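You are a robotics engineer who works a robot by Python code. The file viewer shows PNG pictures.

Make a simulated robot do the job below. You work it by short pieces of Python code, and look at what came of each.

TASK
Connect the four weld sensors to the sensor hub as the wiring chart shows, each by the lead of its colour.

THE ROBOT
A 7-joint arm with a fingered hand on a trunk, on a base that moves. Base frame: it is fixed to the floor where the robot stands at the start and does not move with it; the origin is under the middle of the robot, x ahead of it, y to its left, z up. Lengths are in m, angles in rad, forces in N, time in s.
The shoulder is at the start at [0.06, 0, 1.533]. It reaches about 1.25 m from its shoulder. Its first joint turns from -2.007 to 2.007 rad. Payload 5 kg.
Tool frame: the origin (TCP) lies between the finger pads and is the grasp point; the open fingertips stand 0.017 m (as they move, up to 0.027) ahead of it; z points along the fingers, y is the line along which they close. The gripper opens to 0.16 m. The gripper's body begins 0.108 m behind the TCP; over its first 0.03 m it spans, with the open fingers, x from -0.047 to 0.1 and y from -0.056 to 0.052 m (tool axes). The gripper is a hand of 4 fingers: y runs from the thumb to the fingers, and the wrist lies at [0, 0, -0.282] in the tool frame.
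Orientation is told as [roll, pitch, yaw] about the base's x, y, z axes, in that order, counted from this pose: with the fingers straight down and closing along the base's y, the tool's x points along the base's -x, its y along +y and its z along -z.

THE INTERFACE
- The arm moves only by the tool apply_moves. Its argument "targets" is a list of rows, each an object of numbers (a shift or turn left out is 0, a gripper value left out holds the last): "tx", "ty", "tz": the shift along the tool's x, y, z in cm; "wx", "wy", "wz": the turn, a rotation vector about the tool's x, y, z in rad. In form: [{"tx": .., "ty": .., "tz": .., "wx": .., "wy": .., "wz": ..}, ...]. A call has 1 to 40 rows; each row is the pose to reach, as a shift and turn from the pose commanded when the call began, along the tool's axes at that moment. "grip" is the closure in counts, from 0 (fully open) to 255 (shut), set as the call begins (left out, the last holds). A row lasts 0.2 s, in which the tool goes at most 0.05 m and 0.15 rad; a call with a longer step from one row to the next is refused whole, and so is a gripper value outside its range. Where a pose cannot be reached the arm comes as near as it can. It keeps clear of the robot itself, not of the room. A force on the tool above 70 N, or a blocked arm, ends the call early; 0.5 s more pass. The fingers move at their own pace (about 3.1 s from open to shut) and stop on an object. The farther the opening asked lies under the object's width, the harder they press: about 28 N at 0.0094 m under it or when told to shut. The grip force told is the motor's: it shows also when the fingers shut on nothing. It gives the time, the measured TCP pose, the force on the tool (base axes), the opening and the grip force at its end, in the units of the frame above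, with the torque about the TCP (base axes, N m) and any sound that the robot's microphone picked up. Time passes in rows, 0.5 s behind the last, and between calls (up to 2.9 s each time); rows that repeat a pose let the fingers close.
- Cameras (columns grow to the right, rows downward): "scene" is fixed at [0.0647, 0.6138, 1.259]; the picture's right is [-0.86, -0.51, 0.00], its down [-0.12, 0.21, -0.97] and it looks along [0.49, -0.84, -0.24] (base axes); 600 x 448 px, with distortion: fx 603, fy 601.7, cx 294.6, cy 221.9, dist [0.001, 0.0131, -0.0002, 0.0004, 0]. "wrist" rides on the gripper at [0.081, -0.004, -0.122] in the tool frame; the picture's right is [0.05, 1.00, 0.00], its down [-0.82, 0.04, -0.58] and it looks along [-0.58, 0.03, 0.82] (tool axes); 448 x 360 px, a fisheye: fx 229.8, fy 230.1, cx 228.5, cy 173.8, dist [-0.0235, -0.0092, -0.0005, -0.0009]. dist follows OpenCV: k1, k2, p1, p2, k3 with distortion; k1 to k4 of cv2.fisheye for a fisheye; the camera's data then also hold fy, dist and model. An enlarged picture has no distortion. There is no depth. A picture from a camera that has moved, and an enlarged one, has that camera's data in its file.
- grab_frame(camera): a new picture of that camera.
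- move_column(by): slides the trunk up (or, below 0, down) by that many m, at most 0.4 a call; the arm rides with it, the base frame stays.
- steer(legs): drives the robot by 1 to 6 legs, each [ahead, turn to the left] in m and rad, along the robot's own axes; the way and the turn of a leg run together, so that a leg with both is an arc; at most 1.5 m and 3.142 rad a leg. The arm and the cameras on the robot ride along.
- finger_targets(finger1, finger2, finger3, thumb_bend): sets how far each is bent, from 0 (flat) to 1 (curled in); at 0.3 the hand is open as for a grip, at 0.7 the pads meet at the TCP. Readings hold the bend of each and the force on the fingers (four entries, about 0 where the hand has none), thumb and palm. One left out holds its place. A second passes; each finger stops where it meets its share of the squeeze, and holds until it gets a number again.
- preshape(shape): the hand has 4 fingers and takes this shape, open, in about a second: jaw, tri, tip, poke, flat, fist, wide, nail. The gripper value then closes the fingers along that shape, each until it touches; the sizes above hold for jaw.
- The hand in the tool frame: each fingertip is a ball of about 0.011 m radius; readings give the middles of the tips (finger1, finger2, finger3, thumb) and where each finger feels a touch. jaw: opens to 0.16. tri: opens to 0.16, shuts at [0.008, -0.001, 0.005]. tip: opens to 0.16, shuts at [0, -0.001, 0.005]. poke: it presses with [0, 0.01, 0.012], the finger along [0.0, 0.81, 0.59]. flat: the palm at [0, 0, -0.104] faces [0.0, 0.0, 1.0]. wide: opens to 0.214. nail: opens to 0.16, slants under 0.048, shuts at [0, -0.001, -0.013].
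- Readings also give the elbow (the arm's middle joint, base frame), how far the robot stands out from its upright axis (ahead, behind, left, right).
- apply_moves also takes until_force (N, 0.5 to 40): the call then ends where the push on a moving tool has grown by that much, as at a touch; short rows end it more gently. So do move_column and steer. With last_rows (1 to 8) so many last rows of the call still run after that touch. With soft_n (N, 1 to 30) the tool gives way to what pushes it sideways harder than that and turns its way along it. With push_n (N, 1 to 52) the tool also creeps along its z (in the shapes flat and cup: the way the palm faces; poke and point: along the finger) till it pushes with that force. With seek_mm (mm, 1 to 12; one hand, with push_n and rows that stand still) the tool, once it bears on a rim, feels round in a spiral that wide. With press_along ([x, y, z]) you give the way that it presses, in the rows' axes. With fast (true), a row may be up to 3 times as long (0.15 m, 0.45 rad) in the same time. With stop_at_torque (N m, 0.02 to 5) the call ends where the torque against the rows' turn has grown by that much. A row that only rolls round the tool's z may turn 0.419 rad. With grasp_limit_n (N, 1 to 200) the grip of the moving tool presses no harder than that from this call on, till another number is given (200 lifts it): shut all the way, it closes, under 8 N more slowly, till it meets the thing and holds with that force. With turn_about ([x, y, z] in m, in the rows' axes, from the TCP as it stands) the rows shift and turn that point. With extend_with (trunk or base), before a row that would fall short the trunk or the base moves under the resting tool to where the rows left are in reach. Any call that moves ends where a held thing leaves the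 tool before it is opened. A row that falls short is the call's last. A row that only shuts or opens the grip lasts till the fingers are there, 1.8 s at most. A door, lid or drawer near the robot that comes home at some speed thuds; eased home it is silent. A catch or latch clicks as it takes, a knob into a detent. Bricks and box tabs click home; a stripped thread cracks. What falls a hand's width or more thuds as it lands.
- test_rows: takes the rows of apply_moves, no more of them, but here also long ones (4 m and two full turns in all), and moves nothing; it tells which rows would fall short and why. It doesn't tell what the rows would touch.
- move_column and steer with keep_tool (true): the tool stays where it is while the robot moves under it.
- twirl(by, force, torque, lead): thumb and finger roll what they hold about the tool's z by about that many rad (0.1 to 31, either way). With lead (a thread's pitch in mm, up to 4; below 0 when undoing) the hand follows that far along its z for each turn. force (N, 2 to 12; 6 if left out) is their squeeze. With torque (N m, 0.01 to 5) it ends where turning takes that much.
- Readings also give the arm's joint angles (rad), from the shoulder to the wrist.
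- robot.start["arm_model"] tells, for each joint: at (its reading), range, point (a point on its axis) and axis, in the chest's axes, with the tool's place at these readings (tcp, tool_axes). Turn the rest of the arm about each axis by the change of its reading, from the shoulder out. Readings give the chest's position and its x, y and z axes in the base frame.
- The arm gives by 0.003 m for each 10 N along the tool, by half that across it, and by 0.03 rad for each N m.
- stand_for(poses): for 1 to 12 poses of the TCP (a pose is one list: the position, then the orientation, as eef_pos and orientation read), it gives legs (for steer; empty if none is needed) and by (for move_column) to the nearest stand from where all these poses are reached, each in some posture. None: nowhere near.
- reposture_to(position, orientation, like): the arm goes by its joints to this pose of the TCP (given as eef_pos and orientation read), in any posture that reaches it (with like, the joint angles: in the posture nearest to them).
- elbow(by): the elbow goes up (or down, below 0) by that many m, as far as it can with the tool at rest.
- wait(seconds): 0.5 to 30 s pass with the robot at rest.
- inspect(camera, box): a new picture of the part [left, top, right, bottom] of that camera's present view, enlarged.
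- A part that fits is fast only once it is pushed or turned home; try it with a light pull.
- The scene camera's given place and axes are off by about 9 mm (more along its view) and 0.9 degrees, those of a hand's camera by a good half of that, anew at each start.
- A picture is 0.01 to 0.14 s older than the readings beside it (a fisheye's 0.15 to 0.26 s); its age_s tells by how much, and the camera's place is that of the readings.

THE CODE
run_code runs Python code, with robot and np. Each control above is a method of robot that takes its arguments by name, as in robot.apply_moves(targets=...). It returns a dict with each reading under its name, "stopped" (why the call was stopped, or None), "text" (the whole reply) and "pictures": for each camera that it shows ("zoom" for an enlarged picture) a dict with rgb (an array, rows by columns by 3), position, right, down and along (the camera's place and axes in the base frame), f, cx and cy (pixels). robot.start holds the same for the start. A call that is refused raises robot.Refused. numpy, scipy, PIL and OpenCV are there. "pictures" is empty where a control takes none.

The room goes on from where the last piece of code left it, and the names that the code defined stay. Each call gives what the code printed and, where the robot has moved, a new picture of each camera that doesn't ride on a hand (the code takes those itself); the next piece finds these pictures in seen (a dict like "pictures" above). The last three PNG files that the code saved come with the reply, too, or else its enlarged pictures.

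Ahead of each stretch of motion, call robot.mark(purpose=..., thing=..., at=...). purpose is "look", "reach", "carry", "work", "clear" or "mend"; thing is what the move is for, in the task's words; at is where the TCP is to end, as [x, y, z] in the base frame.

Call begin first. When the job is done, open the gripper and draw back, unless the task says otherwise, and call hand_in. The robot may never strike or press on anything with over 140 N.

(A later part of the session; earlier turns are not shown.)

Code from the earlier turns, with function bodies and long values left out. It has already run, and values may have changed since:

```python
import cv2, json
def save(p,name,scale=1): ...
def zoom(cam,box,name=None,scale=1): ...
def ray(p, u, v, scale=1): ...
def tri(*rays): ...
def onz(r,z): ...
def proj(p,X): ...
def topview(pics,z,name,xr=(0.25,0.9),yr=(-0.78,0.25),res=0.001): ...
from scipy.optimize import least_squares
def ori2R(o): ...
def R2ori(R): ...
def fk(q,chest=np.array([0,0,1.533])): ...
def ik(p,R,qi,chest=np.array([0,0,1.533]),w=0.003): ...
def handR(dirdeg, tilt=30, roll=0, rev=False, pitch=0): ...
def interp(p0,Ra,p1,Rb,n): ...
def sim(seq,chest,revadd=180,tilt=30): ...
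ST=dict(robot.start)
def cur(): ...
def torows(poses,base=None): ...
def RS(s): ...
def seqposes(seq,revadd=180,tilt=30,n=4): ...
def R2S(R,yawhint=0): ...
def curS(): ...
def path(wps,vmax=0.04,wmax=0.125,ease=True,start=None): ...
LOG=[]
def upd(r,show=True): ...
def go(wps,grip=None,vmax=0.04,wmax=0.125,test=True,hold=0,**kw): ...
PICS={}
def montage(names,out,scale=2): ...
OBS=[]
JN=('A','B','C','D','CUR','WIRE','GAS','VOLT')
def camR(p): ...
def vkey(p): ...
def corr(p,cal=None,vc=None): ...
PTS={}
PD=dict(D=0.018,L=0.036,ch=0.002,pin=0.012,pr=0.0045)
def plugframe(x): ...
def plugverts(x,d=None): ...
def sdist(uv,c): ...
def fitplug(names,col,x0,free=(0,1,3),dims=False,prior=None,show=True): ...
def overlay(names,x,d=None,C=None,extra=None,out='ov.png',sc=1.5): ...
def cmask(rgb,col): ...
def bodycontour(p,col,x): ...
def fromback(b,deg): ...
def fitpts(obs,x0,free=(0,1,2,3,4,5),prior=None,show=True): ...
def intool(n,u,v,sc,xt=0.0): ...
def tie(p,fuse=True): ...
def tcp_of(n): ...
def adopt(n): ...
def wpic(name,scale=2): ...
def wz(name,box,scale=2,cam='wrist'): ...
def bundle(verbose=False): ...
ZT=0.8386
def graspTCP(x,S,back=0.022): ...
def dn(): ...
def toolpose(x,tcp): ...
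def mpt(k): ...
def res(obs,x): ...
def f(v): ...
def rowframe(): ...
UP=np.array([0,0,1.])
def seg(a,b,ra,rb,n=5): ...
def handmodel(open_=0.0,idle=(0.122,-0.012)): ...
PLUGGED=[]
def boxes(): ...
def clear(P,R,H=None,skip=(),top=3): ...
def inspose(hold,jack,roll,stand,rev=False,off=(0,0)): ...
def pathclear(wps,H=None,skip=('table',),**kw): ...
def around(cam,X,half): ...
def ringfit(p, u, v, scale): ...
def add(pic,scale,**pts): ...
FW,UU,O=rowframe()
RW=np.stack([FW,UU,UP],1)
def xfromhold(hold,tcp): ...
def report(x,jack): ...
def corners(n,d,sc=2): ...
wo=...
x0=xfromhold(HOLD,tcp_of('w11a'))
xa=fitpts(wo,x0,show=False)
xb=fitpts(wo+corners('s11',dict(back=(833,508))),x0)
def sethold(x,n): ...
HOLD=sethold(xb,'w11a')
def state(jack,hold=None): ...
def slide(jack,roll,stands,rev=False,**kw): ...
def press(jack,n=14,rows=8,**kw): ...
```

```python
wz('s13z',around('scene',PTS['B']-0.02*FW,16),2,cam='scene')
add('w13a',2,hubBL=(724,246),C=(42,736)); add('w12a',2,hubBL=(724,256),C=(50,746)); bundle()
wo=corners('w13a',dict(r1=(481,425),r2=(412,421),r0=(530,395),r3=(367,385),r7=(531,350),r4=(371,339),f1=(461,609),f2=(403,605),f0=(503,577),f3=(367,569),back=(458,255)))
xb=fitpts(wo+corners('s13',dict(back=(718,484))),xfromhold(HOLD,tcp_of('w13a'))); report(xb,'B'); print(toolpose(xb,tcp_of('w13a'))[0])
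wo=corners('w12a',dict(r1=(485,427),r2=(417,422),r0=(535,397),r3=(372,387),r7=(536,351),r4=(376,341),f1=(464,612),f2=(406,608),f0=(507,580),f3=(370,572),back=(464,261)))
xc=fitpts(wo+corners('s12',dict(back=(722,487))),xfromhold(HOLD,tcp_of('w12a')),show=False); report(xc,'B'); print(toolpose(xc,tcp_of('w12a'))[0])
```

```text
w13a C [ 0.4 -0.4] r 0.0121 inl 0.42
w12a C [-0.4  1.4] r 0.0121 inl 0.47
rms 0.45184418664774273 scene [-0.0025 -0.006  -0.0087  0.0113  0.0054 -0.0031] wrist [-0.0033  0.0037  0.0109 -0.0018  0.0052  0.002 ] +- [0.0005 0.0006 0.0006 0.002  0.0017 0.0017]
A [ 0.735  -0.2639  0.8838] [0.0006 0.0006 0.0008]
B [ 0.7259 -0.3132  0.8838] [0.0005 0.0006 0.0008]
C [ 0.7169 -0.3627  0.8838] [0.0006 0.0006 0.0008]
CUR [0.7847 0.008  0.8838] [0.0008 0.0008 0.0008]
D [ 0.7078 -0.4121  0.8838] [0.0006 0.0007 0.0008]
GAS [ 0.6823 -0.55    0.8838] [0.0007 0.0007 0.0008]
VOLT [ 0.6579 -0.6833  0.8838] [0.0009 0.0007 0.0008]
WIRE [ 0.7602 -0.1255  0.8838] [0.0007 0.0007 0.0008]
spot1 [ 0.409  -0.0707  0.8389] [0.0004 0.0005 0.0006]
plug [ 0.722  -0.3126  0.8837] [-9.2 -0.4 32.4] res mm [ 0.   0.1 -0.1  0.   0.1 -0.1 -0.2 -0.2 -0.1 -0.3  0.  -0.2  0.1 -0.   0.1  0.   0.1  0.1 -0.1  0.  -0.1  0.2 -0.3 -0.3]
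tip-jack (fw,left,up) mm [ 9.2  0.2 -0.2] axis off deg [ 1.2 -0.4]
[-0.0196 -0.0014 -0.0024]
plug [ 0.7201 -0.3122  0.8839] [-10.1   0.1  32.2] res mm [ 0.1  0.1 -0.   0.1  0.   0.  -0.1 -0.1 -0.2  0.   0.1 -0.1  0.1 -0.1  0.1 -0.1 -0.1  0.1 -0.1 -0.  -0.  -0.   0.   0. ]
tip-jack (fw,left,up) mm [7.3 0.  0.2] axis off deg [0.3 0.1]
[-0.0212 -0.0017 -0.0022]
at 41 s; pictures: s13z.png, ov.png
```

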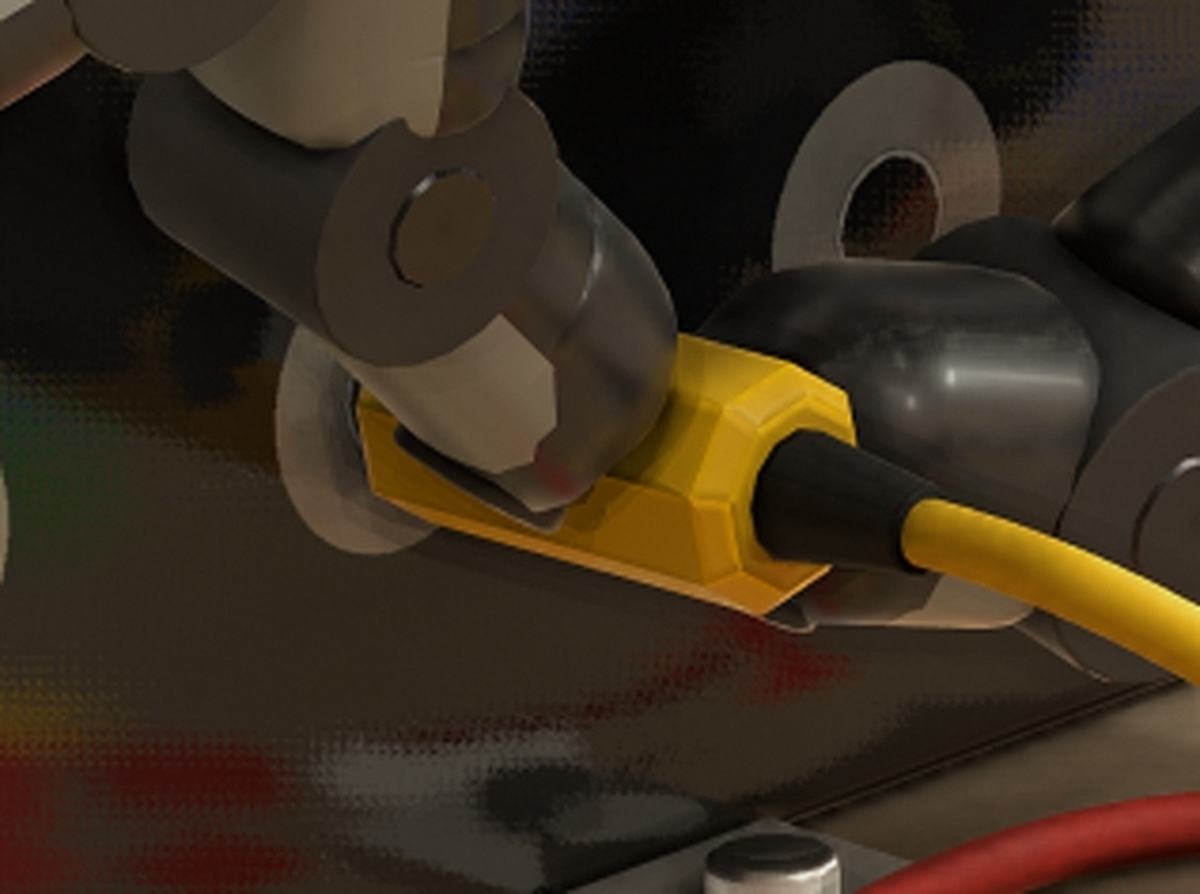

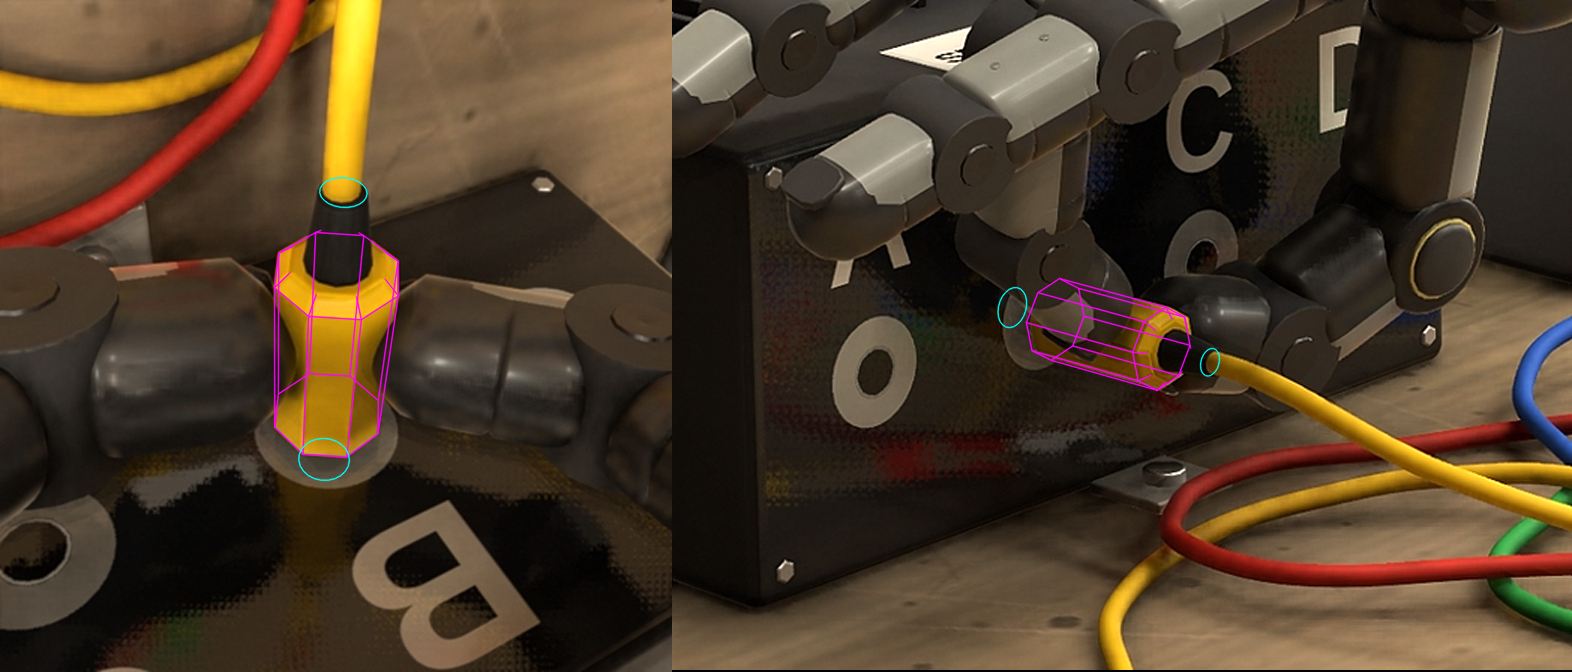

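```python
press('B',20,7,grasp_limit_n=28); print(ST['fingertips'])
wz('w14a',around('wrist',PTS['B']-0.02*FW,80)); wz('s14',around('scene',PTS['B']-0.025*FW,37),2,cam='scene')
```

```text
t 42.5 pos [ 0.7171 -0.3073  0.8798] S [-10.1  12.8  30.2] F [-11.2, 2.1, 4.5] M [-0.06, -0.06, -0.06] w 0.1324 gf 12.6 q [0.426, 1.539, -0.344, 1.248, -1.74, -0.92, 0.157] stop None
   > mean force: [-10.31, 1.58, 2.72]
   > touch: [-, [-0.0014, 0.0072, -0.0084], -, [-0.0019, -0.0092, -0.0077]]
   > joints allow a turn about the tool's z of: [2.793, -3.665]
front-jack mm [10.5 -0.8  1.2] F(fw,l,up) [-11.4   0.    4.5] fingers [0.0, 13.0, 0.1, 0.1, 12.1, 0.0]
[[0.0297, 0.1243, -0.0148], [0.0005, 0.0145, -0.0121], [-0.0301, 0.1256, -0.017], [0.0, -0.0188, -0.0162]]
at 43 s; pictures: scene, w14a.png, s14.png
```

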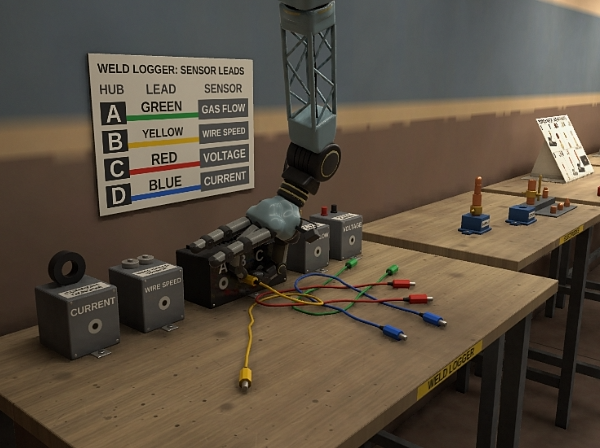

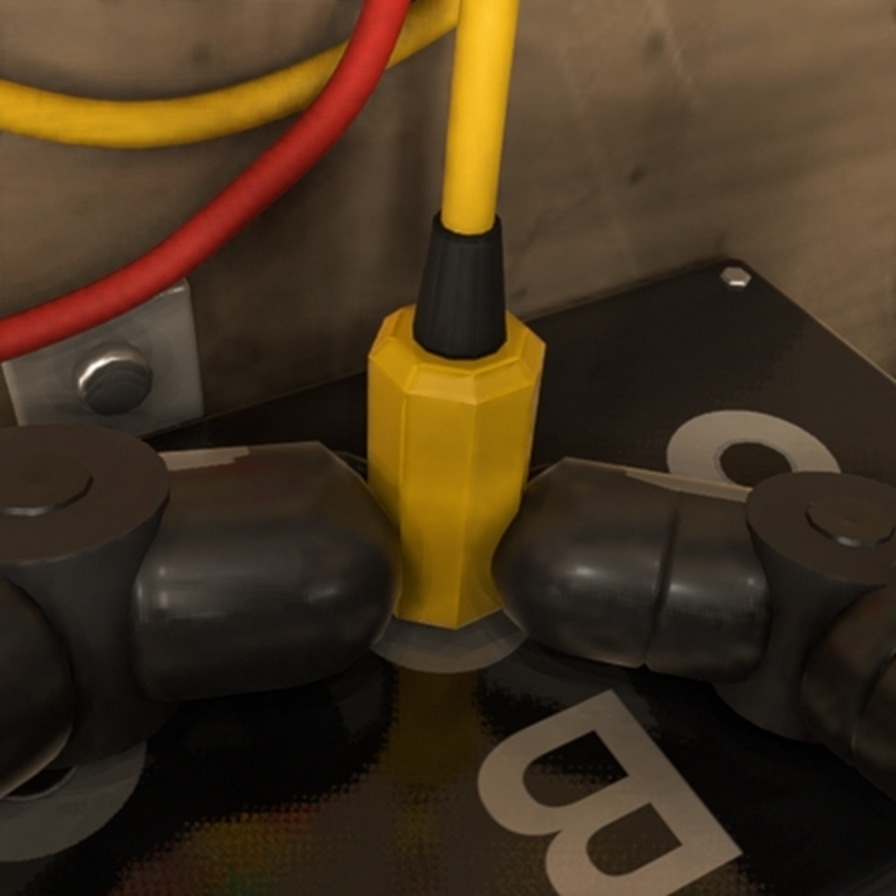

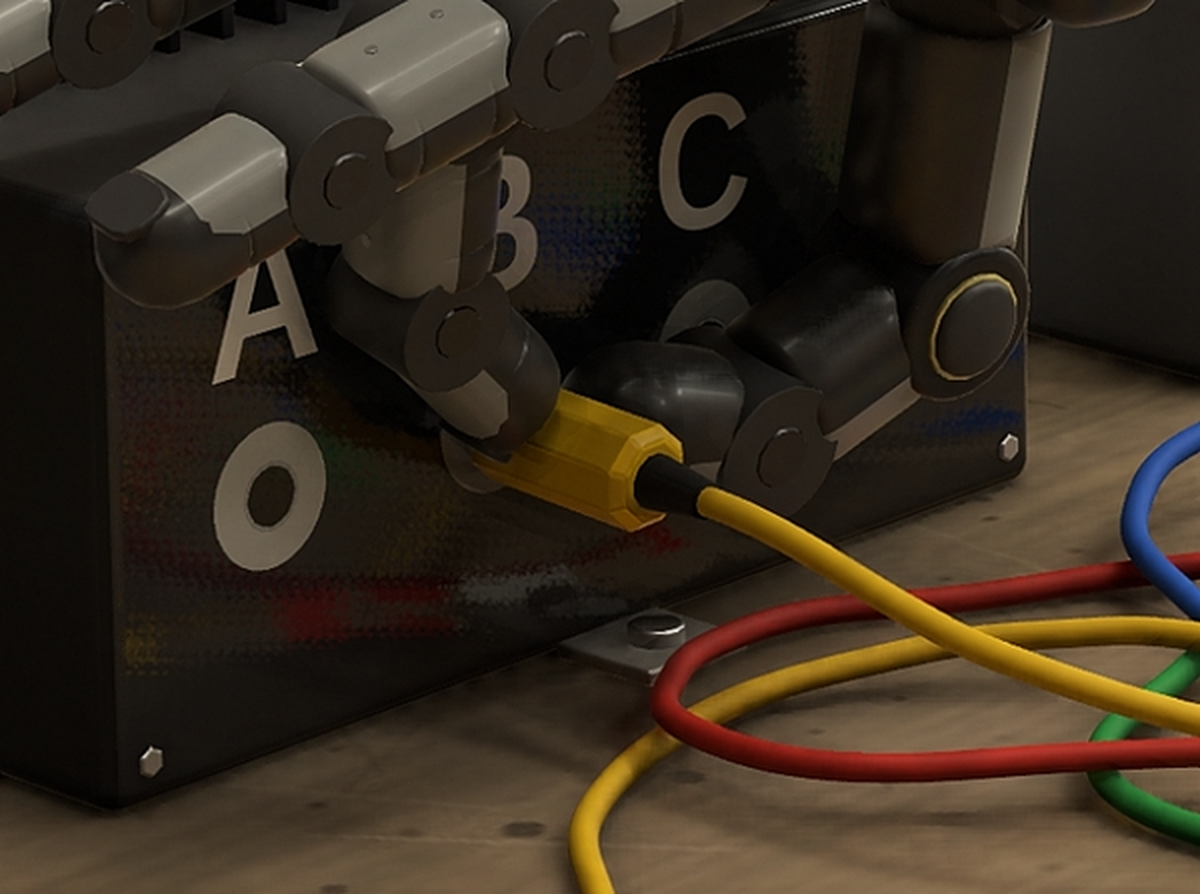

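```python
wz('s14z',around('scene',PTS['B']-0.02*FW,16),2,cam='scene')
add('w14a',2,hubBL=(736,276),A=(754,463)); bundle()
wo=corners('w14a',dict(r1=(475,405),r2=(403,392),r0=(531,385),r3=(368,358),r7=(546,346),r4=(386,318),f1=(456,628),f2=(399,618),back=(469,222)))
x=xb.copy(); x[5]+=0.25
xb=fitpts(wo+corners('s14',dict(back=(704,502))),x); report(xb,'B'); print(toolpose(xb,tcp_of('w14a'))[0])
print(clear(*tcp_of('w14a'),top=5))
```

```text
w14a A [-0.3  3.5] r 0.0120 inl 0.56
rms 0.45184607740815375 scene [-0.0025 -0.0059 -0.0089  0.0115  0.0054 -0.0029] wrist [-0.0034  0.0037  0.0108 -0.002   0.0051  0.0018] +- [0.0005 0.0006 0.0006 0.002  0.0017 0.0017]
A [ 0.7351 -0.264   0.8839] [0.0005 0.0006 0.0007]
B [ 0.726  -0.3133  0.8839] [0.0005 0.0006 0.0007]
C [ 0.717  -0.3628  0.8839] [0.0005 0.0006 0.0007]
CUR [0.7848 0.008  0.8839] [0.0008 0.0008 0.0007]
D [ 0.7079 -0.4122  0.8839] [0.0005 0.0006 0.0007]
GAS [ 0.6824 -0.5501  0.8839] [0.0007 0.0007 0.0008]
VOLT [ 0.658  -0.6835  0.8839] [0.0009 0.0007 0.0008]
WIRE [ 0.7604 -0.1256  0.8839] [0.0006 0.0007 0.0007]
spot1 [ 0.4091 -0.0707  0.8389] [0.0004 0.0005 0.0006]
plug [ 0.7231 -0.3127  0.8838] [-11.4   3.4  43.3] res mm [-0.1 -0.   0.1  0.   0.3 -0.   0.  -0.2 -0.   0.   0.   0.2  0.1  0.1 -0.1 -0.1 -0.3  0.  -0.  -0. ]
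tip-jack (fw,left,up) mm [10.2 -0.2  0.7] axis off deg [-1.   3.4]
[-0.0084 -0.0011 -0.0035]
[(-1.7, 'thumb', 'hub'), (0.5, 'f2', 'hub'), (10.6, 'f3', 'hub'), (13.0, 'palm', 'hub'), (18.2, 'thumb', 'table')]
at 43 s; pictures: s14z.png, ov.png
```

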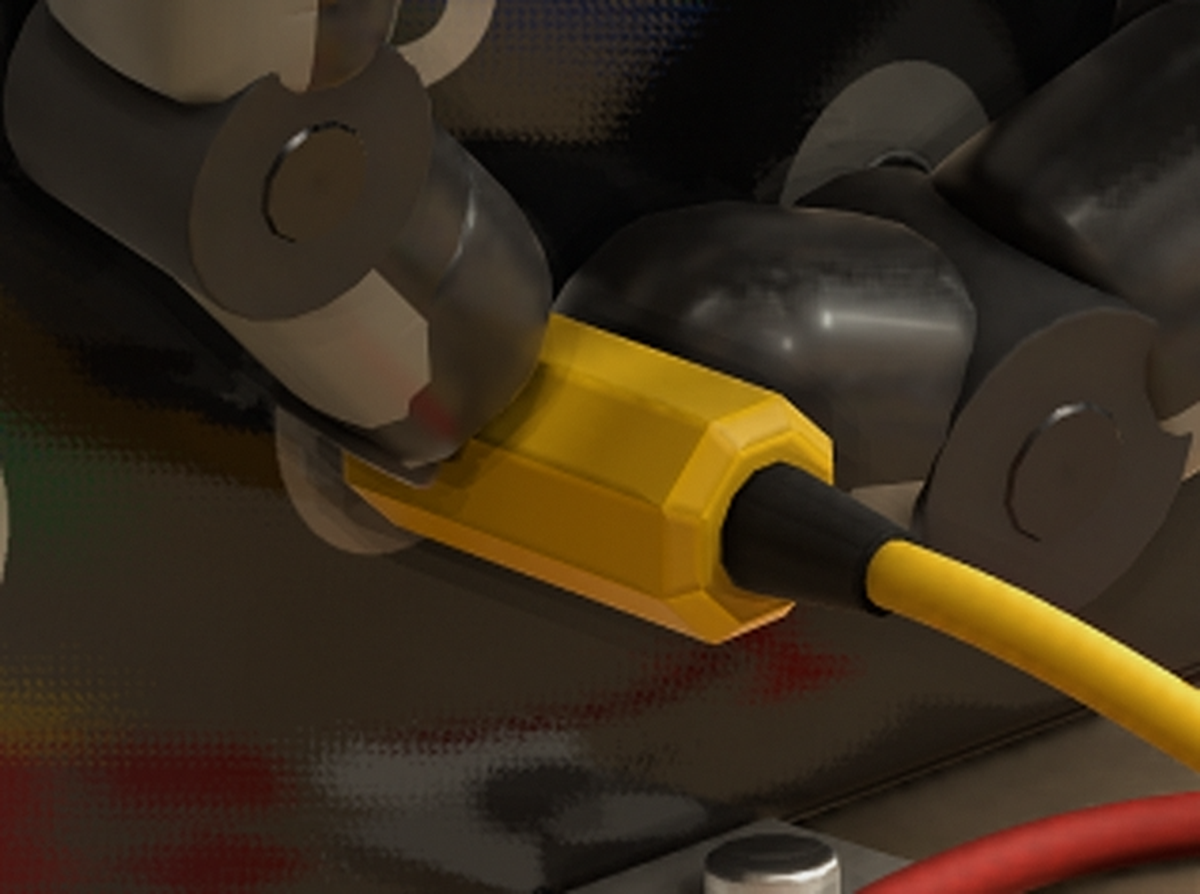

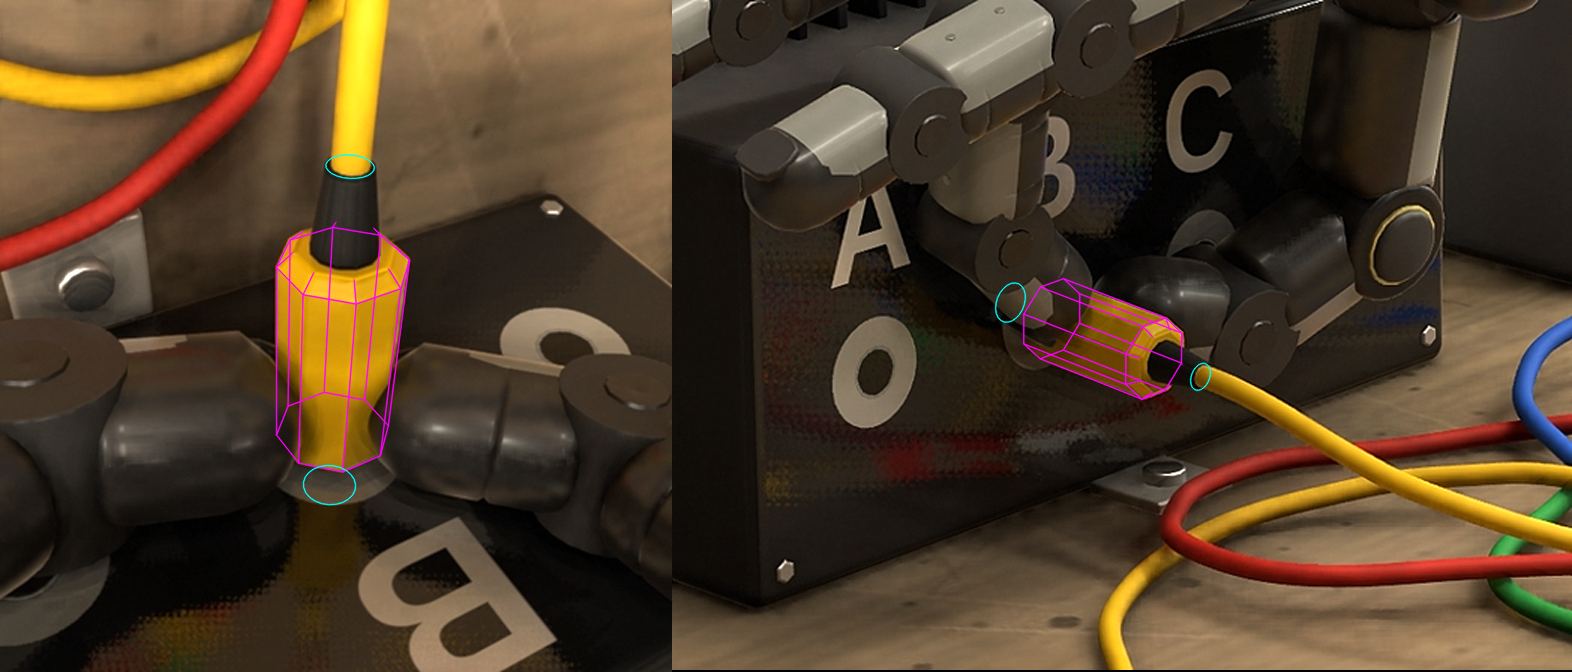

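```python
adopt('w14a')
def mkhold(tilt,back,above,rev=False):
    t=np.radians(tilt); a=np.array([(1 if rev else -1)*np.cos(t),0,np.sin(t)]); d=np.array([(-1 if rev else 1)*np.sin(t),0,np.cos(t)])
    return (np.array([0,-0.002,-0.013])+back*a+above*d,a)
H2=mkhold(15,0.024,0.0025)
P,R=inspose(H2,'B',38,0.003); print(clear(P,R,handmodel(0.005),top=4),clear(P,R,handmodel(0,(0.105,0.0)),top=4))
robot.mark(purpose='mend',thing='plug of the yellow lead in hub jack B',at=P.tolist())
ps=path([(P,R2S(R,0))],vmax=0.005,wmax=0.04); ps=[cur()]*2+ps
upd(robot.apply_moves(targets=torows(ps),grip=212,grasp_limit_n=200))
print(ST['fingertips'],ST['finger forces'])
wz('w15a',around('wrist',PTS['B']-0.02*FW,80)); wz('s15',around('scene',PTS['B']-0.025*FW,37),2,cam='scene')
```

```text
[(5.9, 'thumb', 'table'), (6.2, 'palm', 'hub'), (12.4, 'thumb', 'hub'), (14.3, 'f2', 'hub')] [(-2.6, 'f3', 'hub'), (6.2, 'palm', 'hub'), (9.0, 'thumb', 'table'), (12.4, 'thumb', 'hub')]
t 45.6 pos [ 0.7086 -0.3001  0.8764] S [-10.6  14.5  38. ] F [0.4, 0.2, -0.2] M [0.01, -0.01, -0.02] w 0.0278 gf 0.1 q [0.497, 1.574, -0.3, 1.218, -1.726, -1.018, 0.133] stop None
   > joints allow a turn about the tool's z of: [2.793, -3.142]
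[[0.0297, 0.1243, -0.0148], [0.0003, 0.0246, -0.0112], [-0.0302, 0.1245, -0.015], [0.0, -0.0281, -0.015]] [0.0, 0.0, 0.0, 0.0, 0.0, 0.1]
at 46 s; pictures: scene, w15a.png, s15.png
```

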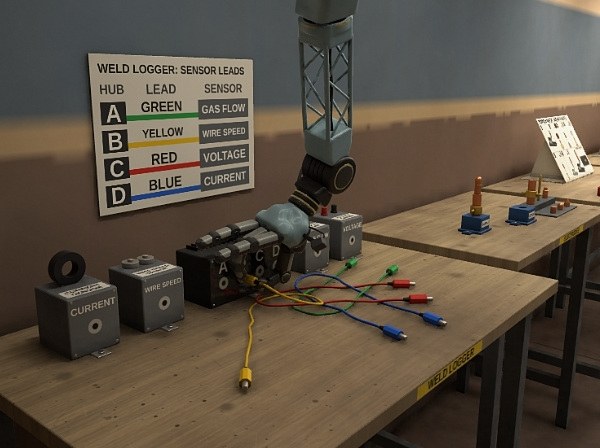

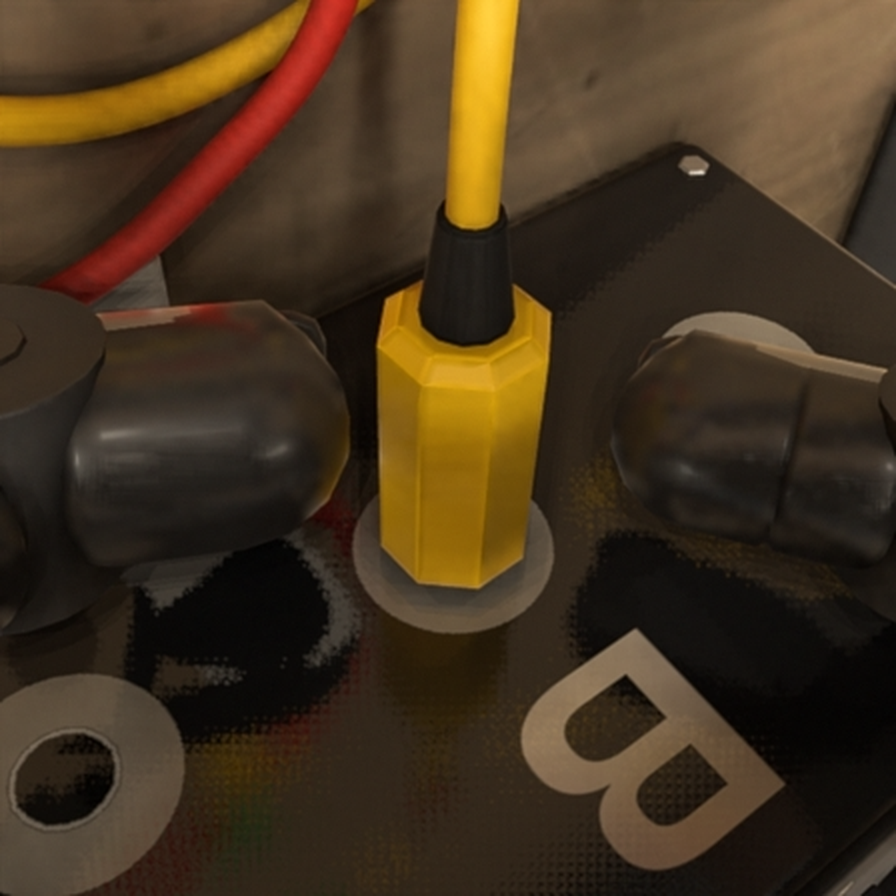

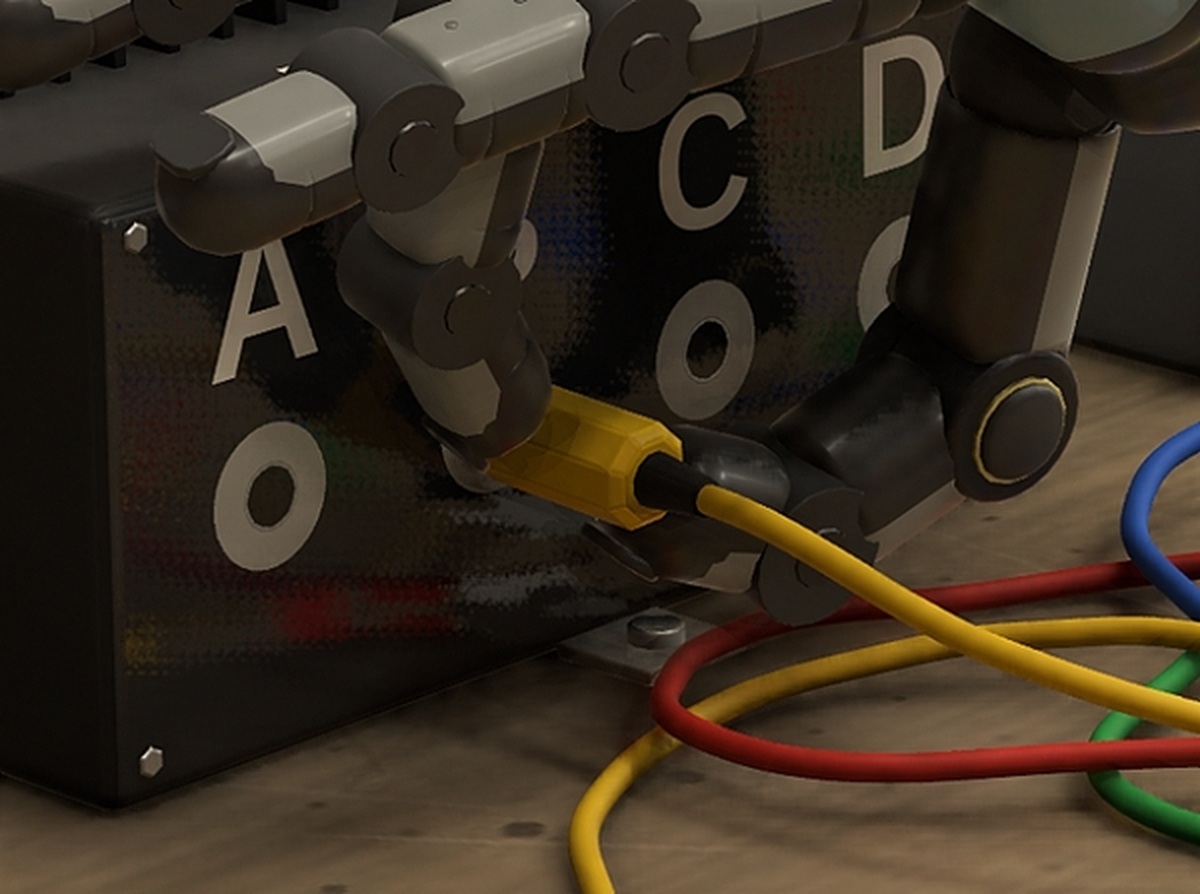

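```python
robot.mark(purpose='work',thing='plug of the yellow lead into hub jack B',at=inspose(H2,'B',38,0)[0].tolist())
upd(robot.apply_moves(targets=[dict(ty=-0.16)]*3,grip=255)); print(ST['fingertips'],ST['finger forces'],ST['bend'])
upd(robot.finger_targets(finger1=0,finger3=0)); print(ST['fingertips'],ST['finger forces'],ST['bend'])
HOLD=H2; state('B')
wz('w16a',around('wrist',PTS['B']-0.02*FW,80))
if ST['finger forces'][1]>16:
    press('B',18,7)
    wz('w17a',around('wrist',PTS['B']-0.02*FW,80)); wz('s17',around('scene',PTS['B']-0.025*FW,37),2,cam='scene')
```

```text
t 46.7 pos [ 0.7081 -0.3027  0.8761] S [-10.5  14.5  38. ] F [0.0, 0.7, -0.2] M [-0.01, 0.0, 0.0] w 0.0132 gf 28.1 q [0.499, 1.576, -0.3, 1.213, -1.728, -1.019, 0.134] stop None
   > mean force: [-0.22, 0.28, -0.07]
   > touch: [-, [-0.0001, 0.0079, -0.011], -, [0.0001, -0.0087, -0.0149]]
   > joints allow a turn about the tool's z of: [2.793, -3.142]
[[0.0303, 0.124, -0.0138], [0.0006, 0.0167, -0.0115], [-0.0302, 0.1245, -0.015], [-0.0001, -0.0195, -0.0137]] [0.0, 4.3, 0.0, 0.1, 3.5, 0.1] [0.02, 0.72, 0.02, 0.57]
t 47.6 pos [ 0.7102 -0.3016  0.8751] S [-10.5  14.5  38. ] F [2.1, 1.1, 0.4] M [0.01, 0.01, 0.04] w 0.1328 gf 22.8 q [0.499, 1.578, -0.3, 1.211, -1.728, -1.019, 0.136] stop None
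   > mean force: [0.73, 1.47, 0.15]
   > touch: [-, [0.0001, 0.0078, -0.0116], -, [0.0001, -0.0087, -0.0161]]
[[0.0307, 0.1263, -0.0155], [-0.0003, 0.0153, -0.0127], [-0.0299, 0.1256, -0.0155], [0.0, -0.0188, -0.0143]] [0.1, 23.6, 0.0, 0.1, 22.5, 0.1] [0.0, 0.73, 0.0, 0.57]
front-jack mm [ 3.   1.  -2.2] F(fw,l,up) [1.9 1.5 0.4] fingers [0.1, 23.6, 0.0, 0.1, 22.5, 0.1]
t 49.2 pos [ 0.7131 -0.3033  0.8757] S [-10.7  14.6  37.9] F [-16.8, 6.9, 0.9] M [-0.05, -0.2, -0.12] w 0.1327 gf 23.7 q [0.496, 1.585, -0.302, 1.194, -1.728, -1.019, 0.148] stop None
   > mean force: [-12.88, 5.95, 0.55]
   > touch: [-, [0.0004, 0.0076, -0.0126], -, [0.0006, -0.0091, -0.0157]]
   > joints allow a turn about the tool's z of: [2.793, -3.665]
   > heard: snap
front-jack mm [ 6.1 -0.3 -1.6] F(fw,l,up) [-17.8   3.8   0.9] fingers [0.0, 25.8, 0.0, 0.0, 22.5, 0.0]
at 49 s; pictures: scene, w16a.png, w17a.png, s17.png
```

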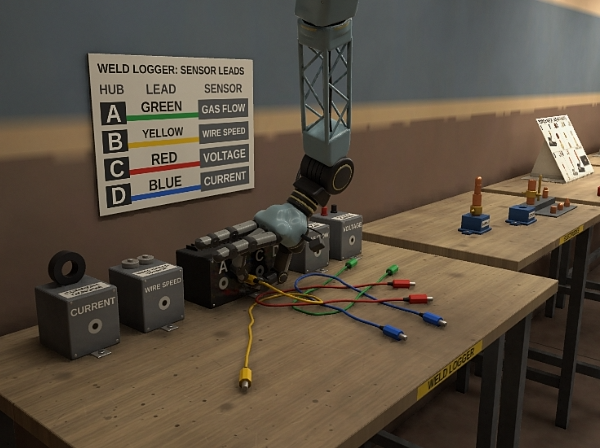

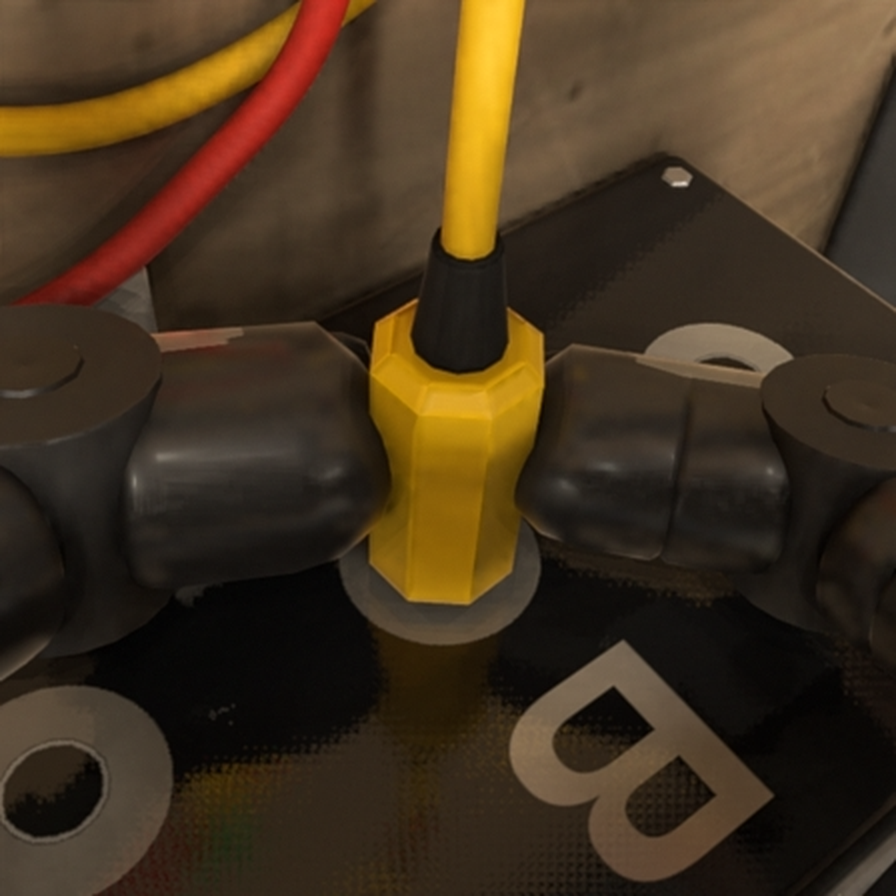

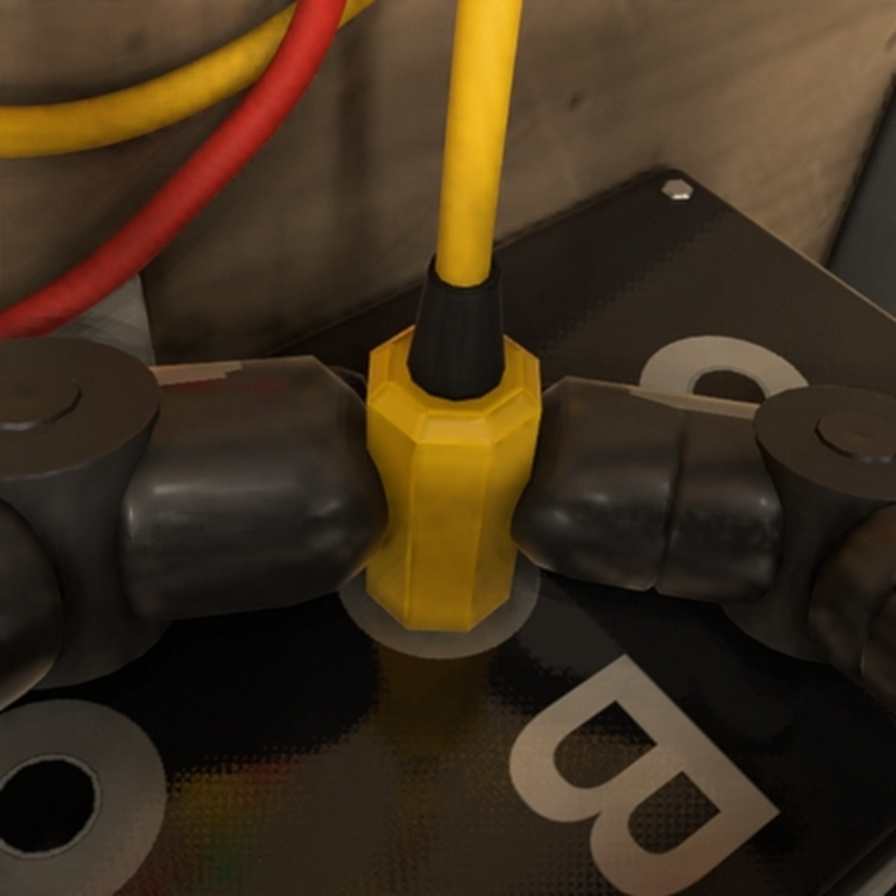

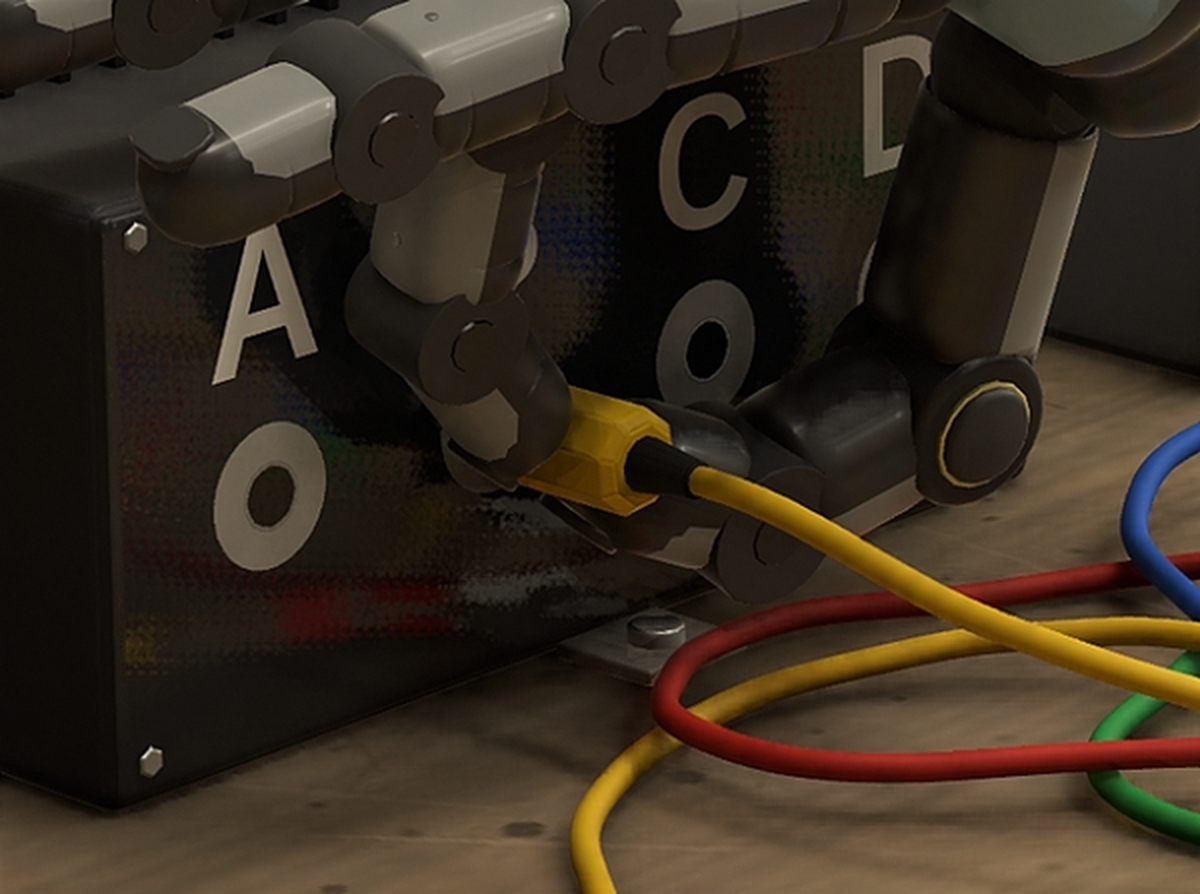

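```python
print('planned',P,'reached',LOG[-4]['eef_pos'],(np.array(LOG[-4]['eef_pos'])-P)@RW)
def along(ds): 
    a=cur()[1].T@FW; return [dict(tx=float(a[0]*d*100),ty=float(a[1]*d*100),tz=float(a[2]*d*100)) for d in ds]
def pull(jack,want=3.0):
    f=-(np.array(ST['wrist_force'])@FW)
    ds=list(np.linspace(0,f*0.0003,4)[1:]); ds+=list(ds[-1]+np.arange(1,12)*0.0007)
    r=upd(robot.apply_moves(targets=along([-d for d in ds]),until_force=float(f+want))); state(jack); return r
pull('B')
wz('s18',around('scene',PTS['B']-0.025*FW,37),2,cam='scene')
```

```text
planned [ 0.7042 -0.3014  0.8772] reached [0.7086, -0.3001, 0.8764] [ 0.0041  0.0021 -0.0008]
t 52.3 pos [ 0.711  -0.3034  0.8743] S [-10.5  14.4  37.8] F [10.2, -2.1, -1.1] M [0.07, 0.13, 0.07] w 0.1326 gf 23.5 q [0.496, 1.578, -0.305, 1.208, -1.726, -1.021, 0.138] stop None
   > touch: [-, [0.0001, 0.0066, -0.013], -, [-0.0006, -0.009, -0.0164]]
   > joints allow a turn about the tool's z of: [2.793, -3.142]
front-jack mm [ 4.2 -0.6 -3. ] F(fw,l,up) [10.4 -0.2 -1.1] fingers [0.1, 23.5, 0.1, 0.0, 23.3, 0.1]
at 52 s; pictures: scene, s18.png
```

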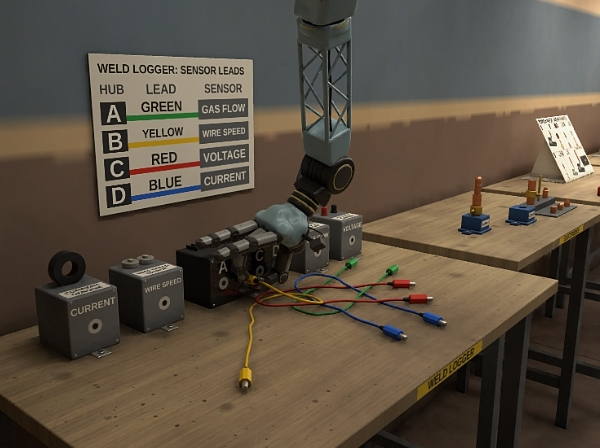

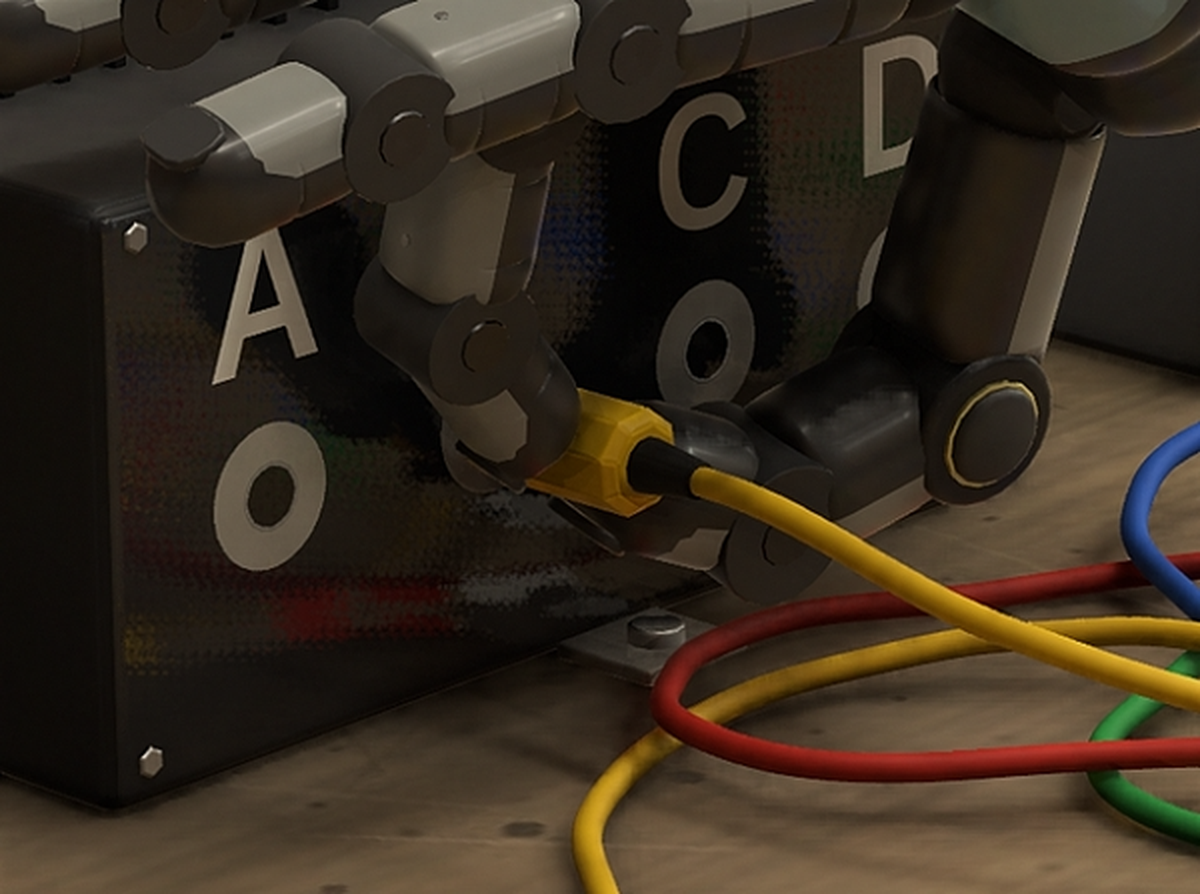

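```python
PLUGGED.append('B')
def locate(name,col,x0,cam='scene',half=28,show=True):
    c,Rp=plugframe(x0); wz(name,around(cam,c-0.015*Rp[:,0],half),0,cam=cam)
    x=np.array(x0,float); x[2]=ZT+PD['D']/2; x[4:]=0
    x=fitplug([name],col,x,free=(0,1,3),show=False)
    return fitplug([name],col,x,free=(0,1,3),show=show)
ZT=0.8388
d=np.array([np.cos(np.radians(124.2)),np.sin(np.radians(124.2)),0])
xy1=locate('s19','y',np.r_[PTS['y1tip']-0.013*d,np.radians(124.2),0,0])
xy1b=fitplug(['w2d'],'y',xy1,free=(0,1,3),show=False)
```

```text
plug [ 0.5131 -0.0157  0.8472] [123.2   0.    0. ] inl 0.93 
plug [ 0.5131 -0.0157  0.8472] [123.2   0.    0. ] inl 0.93 
plug [ 0.5115 -0.0161  0.8472] [126.3   0.    0. ] inl 0.52
at 52 s; pictures: ov.png
```

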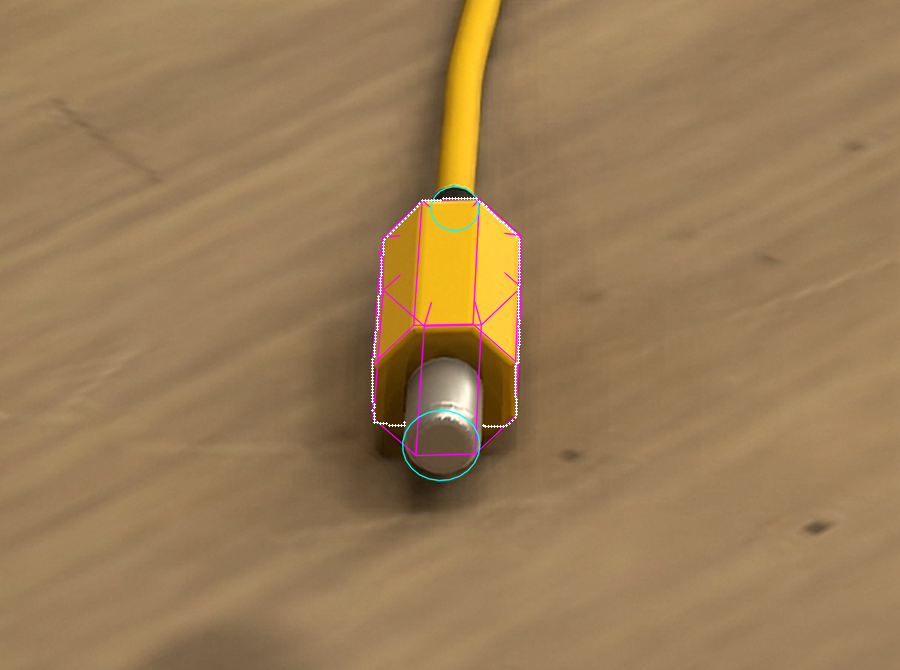

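```python
def release(thing,lift=0.032):
    P,R=cur(); Pc=P-0.00036*(np.array(ST['wrist_force'])@FW)*FW
    a=R@HOLD[1]; z=R[:,2]-a*(a@R[:,2]); z/=np.linalg.norm(z)
    end=P-z*lift-0.008*FW
    robot.mark(purpose='clear',thing=thing,at=end.tolist())
    ps=[(P,R)]*3+[(P+(end-P)*s,R) for s in(0.12,0.4,0.75,1)]
    return upd(robot.apply_moves(targets=torows(ps,base=(Pc,R)),grip=212))
BALL=np.array([-0.0003,-0.002,-0.013])
def graspS(x,rev=False,near=None,tilt=10,roll=1):
    y=np.degrees(x[3])+(180 if rev else 0)
    if near is not None: y+=360*np.round((near-y)/360)
    return np.array([y,-tilt if rev else tilt,roll])
def graspTCP(x,S,back=0.023):
    c,R=plugframe(x); P=c-back*R[:,0]; P[2]=ZT+0.0142
    return P-RS(S)@BALL
release('plug of the yellow lead in hub jack B')
S=graspS(xy1,near=120); g=graspTCP(xy1,S); print(g)
p,s=curS()
wps=[(p+[-0.045,0.02,0.025],(5,12,25)),((0.58,-0.15,0.925),(65,10,10)),(g+[0.002,-0.004,0.045],S-[4,0,0]),(g+[0,0,0.025],S)]
pathclear(wps,handmodel(0.006))
robot.mark(purpose='reach',thing='second plug of the yellow lead',at=g.tolist())
go(wps,hold=1)
xy1=locate('w20','y',xy1,cam='wrist',half=50)
```

```text
t 54.1 pos [ 0.6979 -0.3195  0.9018] S [-10.5  14.8  37.8] F [-0.9, 0.1, 0.4] M [-0.01, 0.04, 0.01] w 0.0277 gf 0.1 q [0.511, 1.532, -0.323, 1.255, -1.738, -1.047, 0.124] stop None
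   > joints allow a turn about the tool's z of: [2.793, -3.491]
[ 0.5228 -0.0345  0.8402]
rows 22 least clearance (19.0, 'thumb', 'plugB') row 0 table mm [37 51 63 68 70 72 73 75 76 77 78 79 79 80 79 78 75 70 63 53 41 23]
t 59.0 pos [ 0.5235 -0.0358  0.8632] S [123.1  10.    1.1] F [0.3, 0.4, 0.9] M [-0.05, -0.01, 0.01] w 0.0277 gf 0.0 q [0.173, 1.346, 0.024, 1.88, -2.075, -0.105, -1.813] stop None
   > joints allow a turn about the tool's z of: [5.061, -1.92]
plug [ 0.5131 -0.0149  0.8472] [122.3   0.    0. ] inl 0.76 
plug [ 0.5131 -0.0149  0.8472] [122.3   0.    0. ] inl 0.77
at 59 s; pictures: scene, ov.png
```

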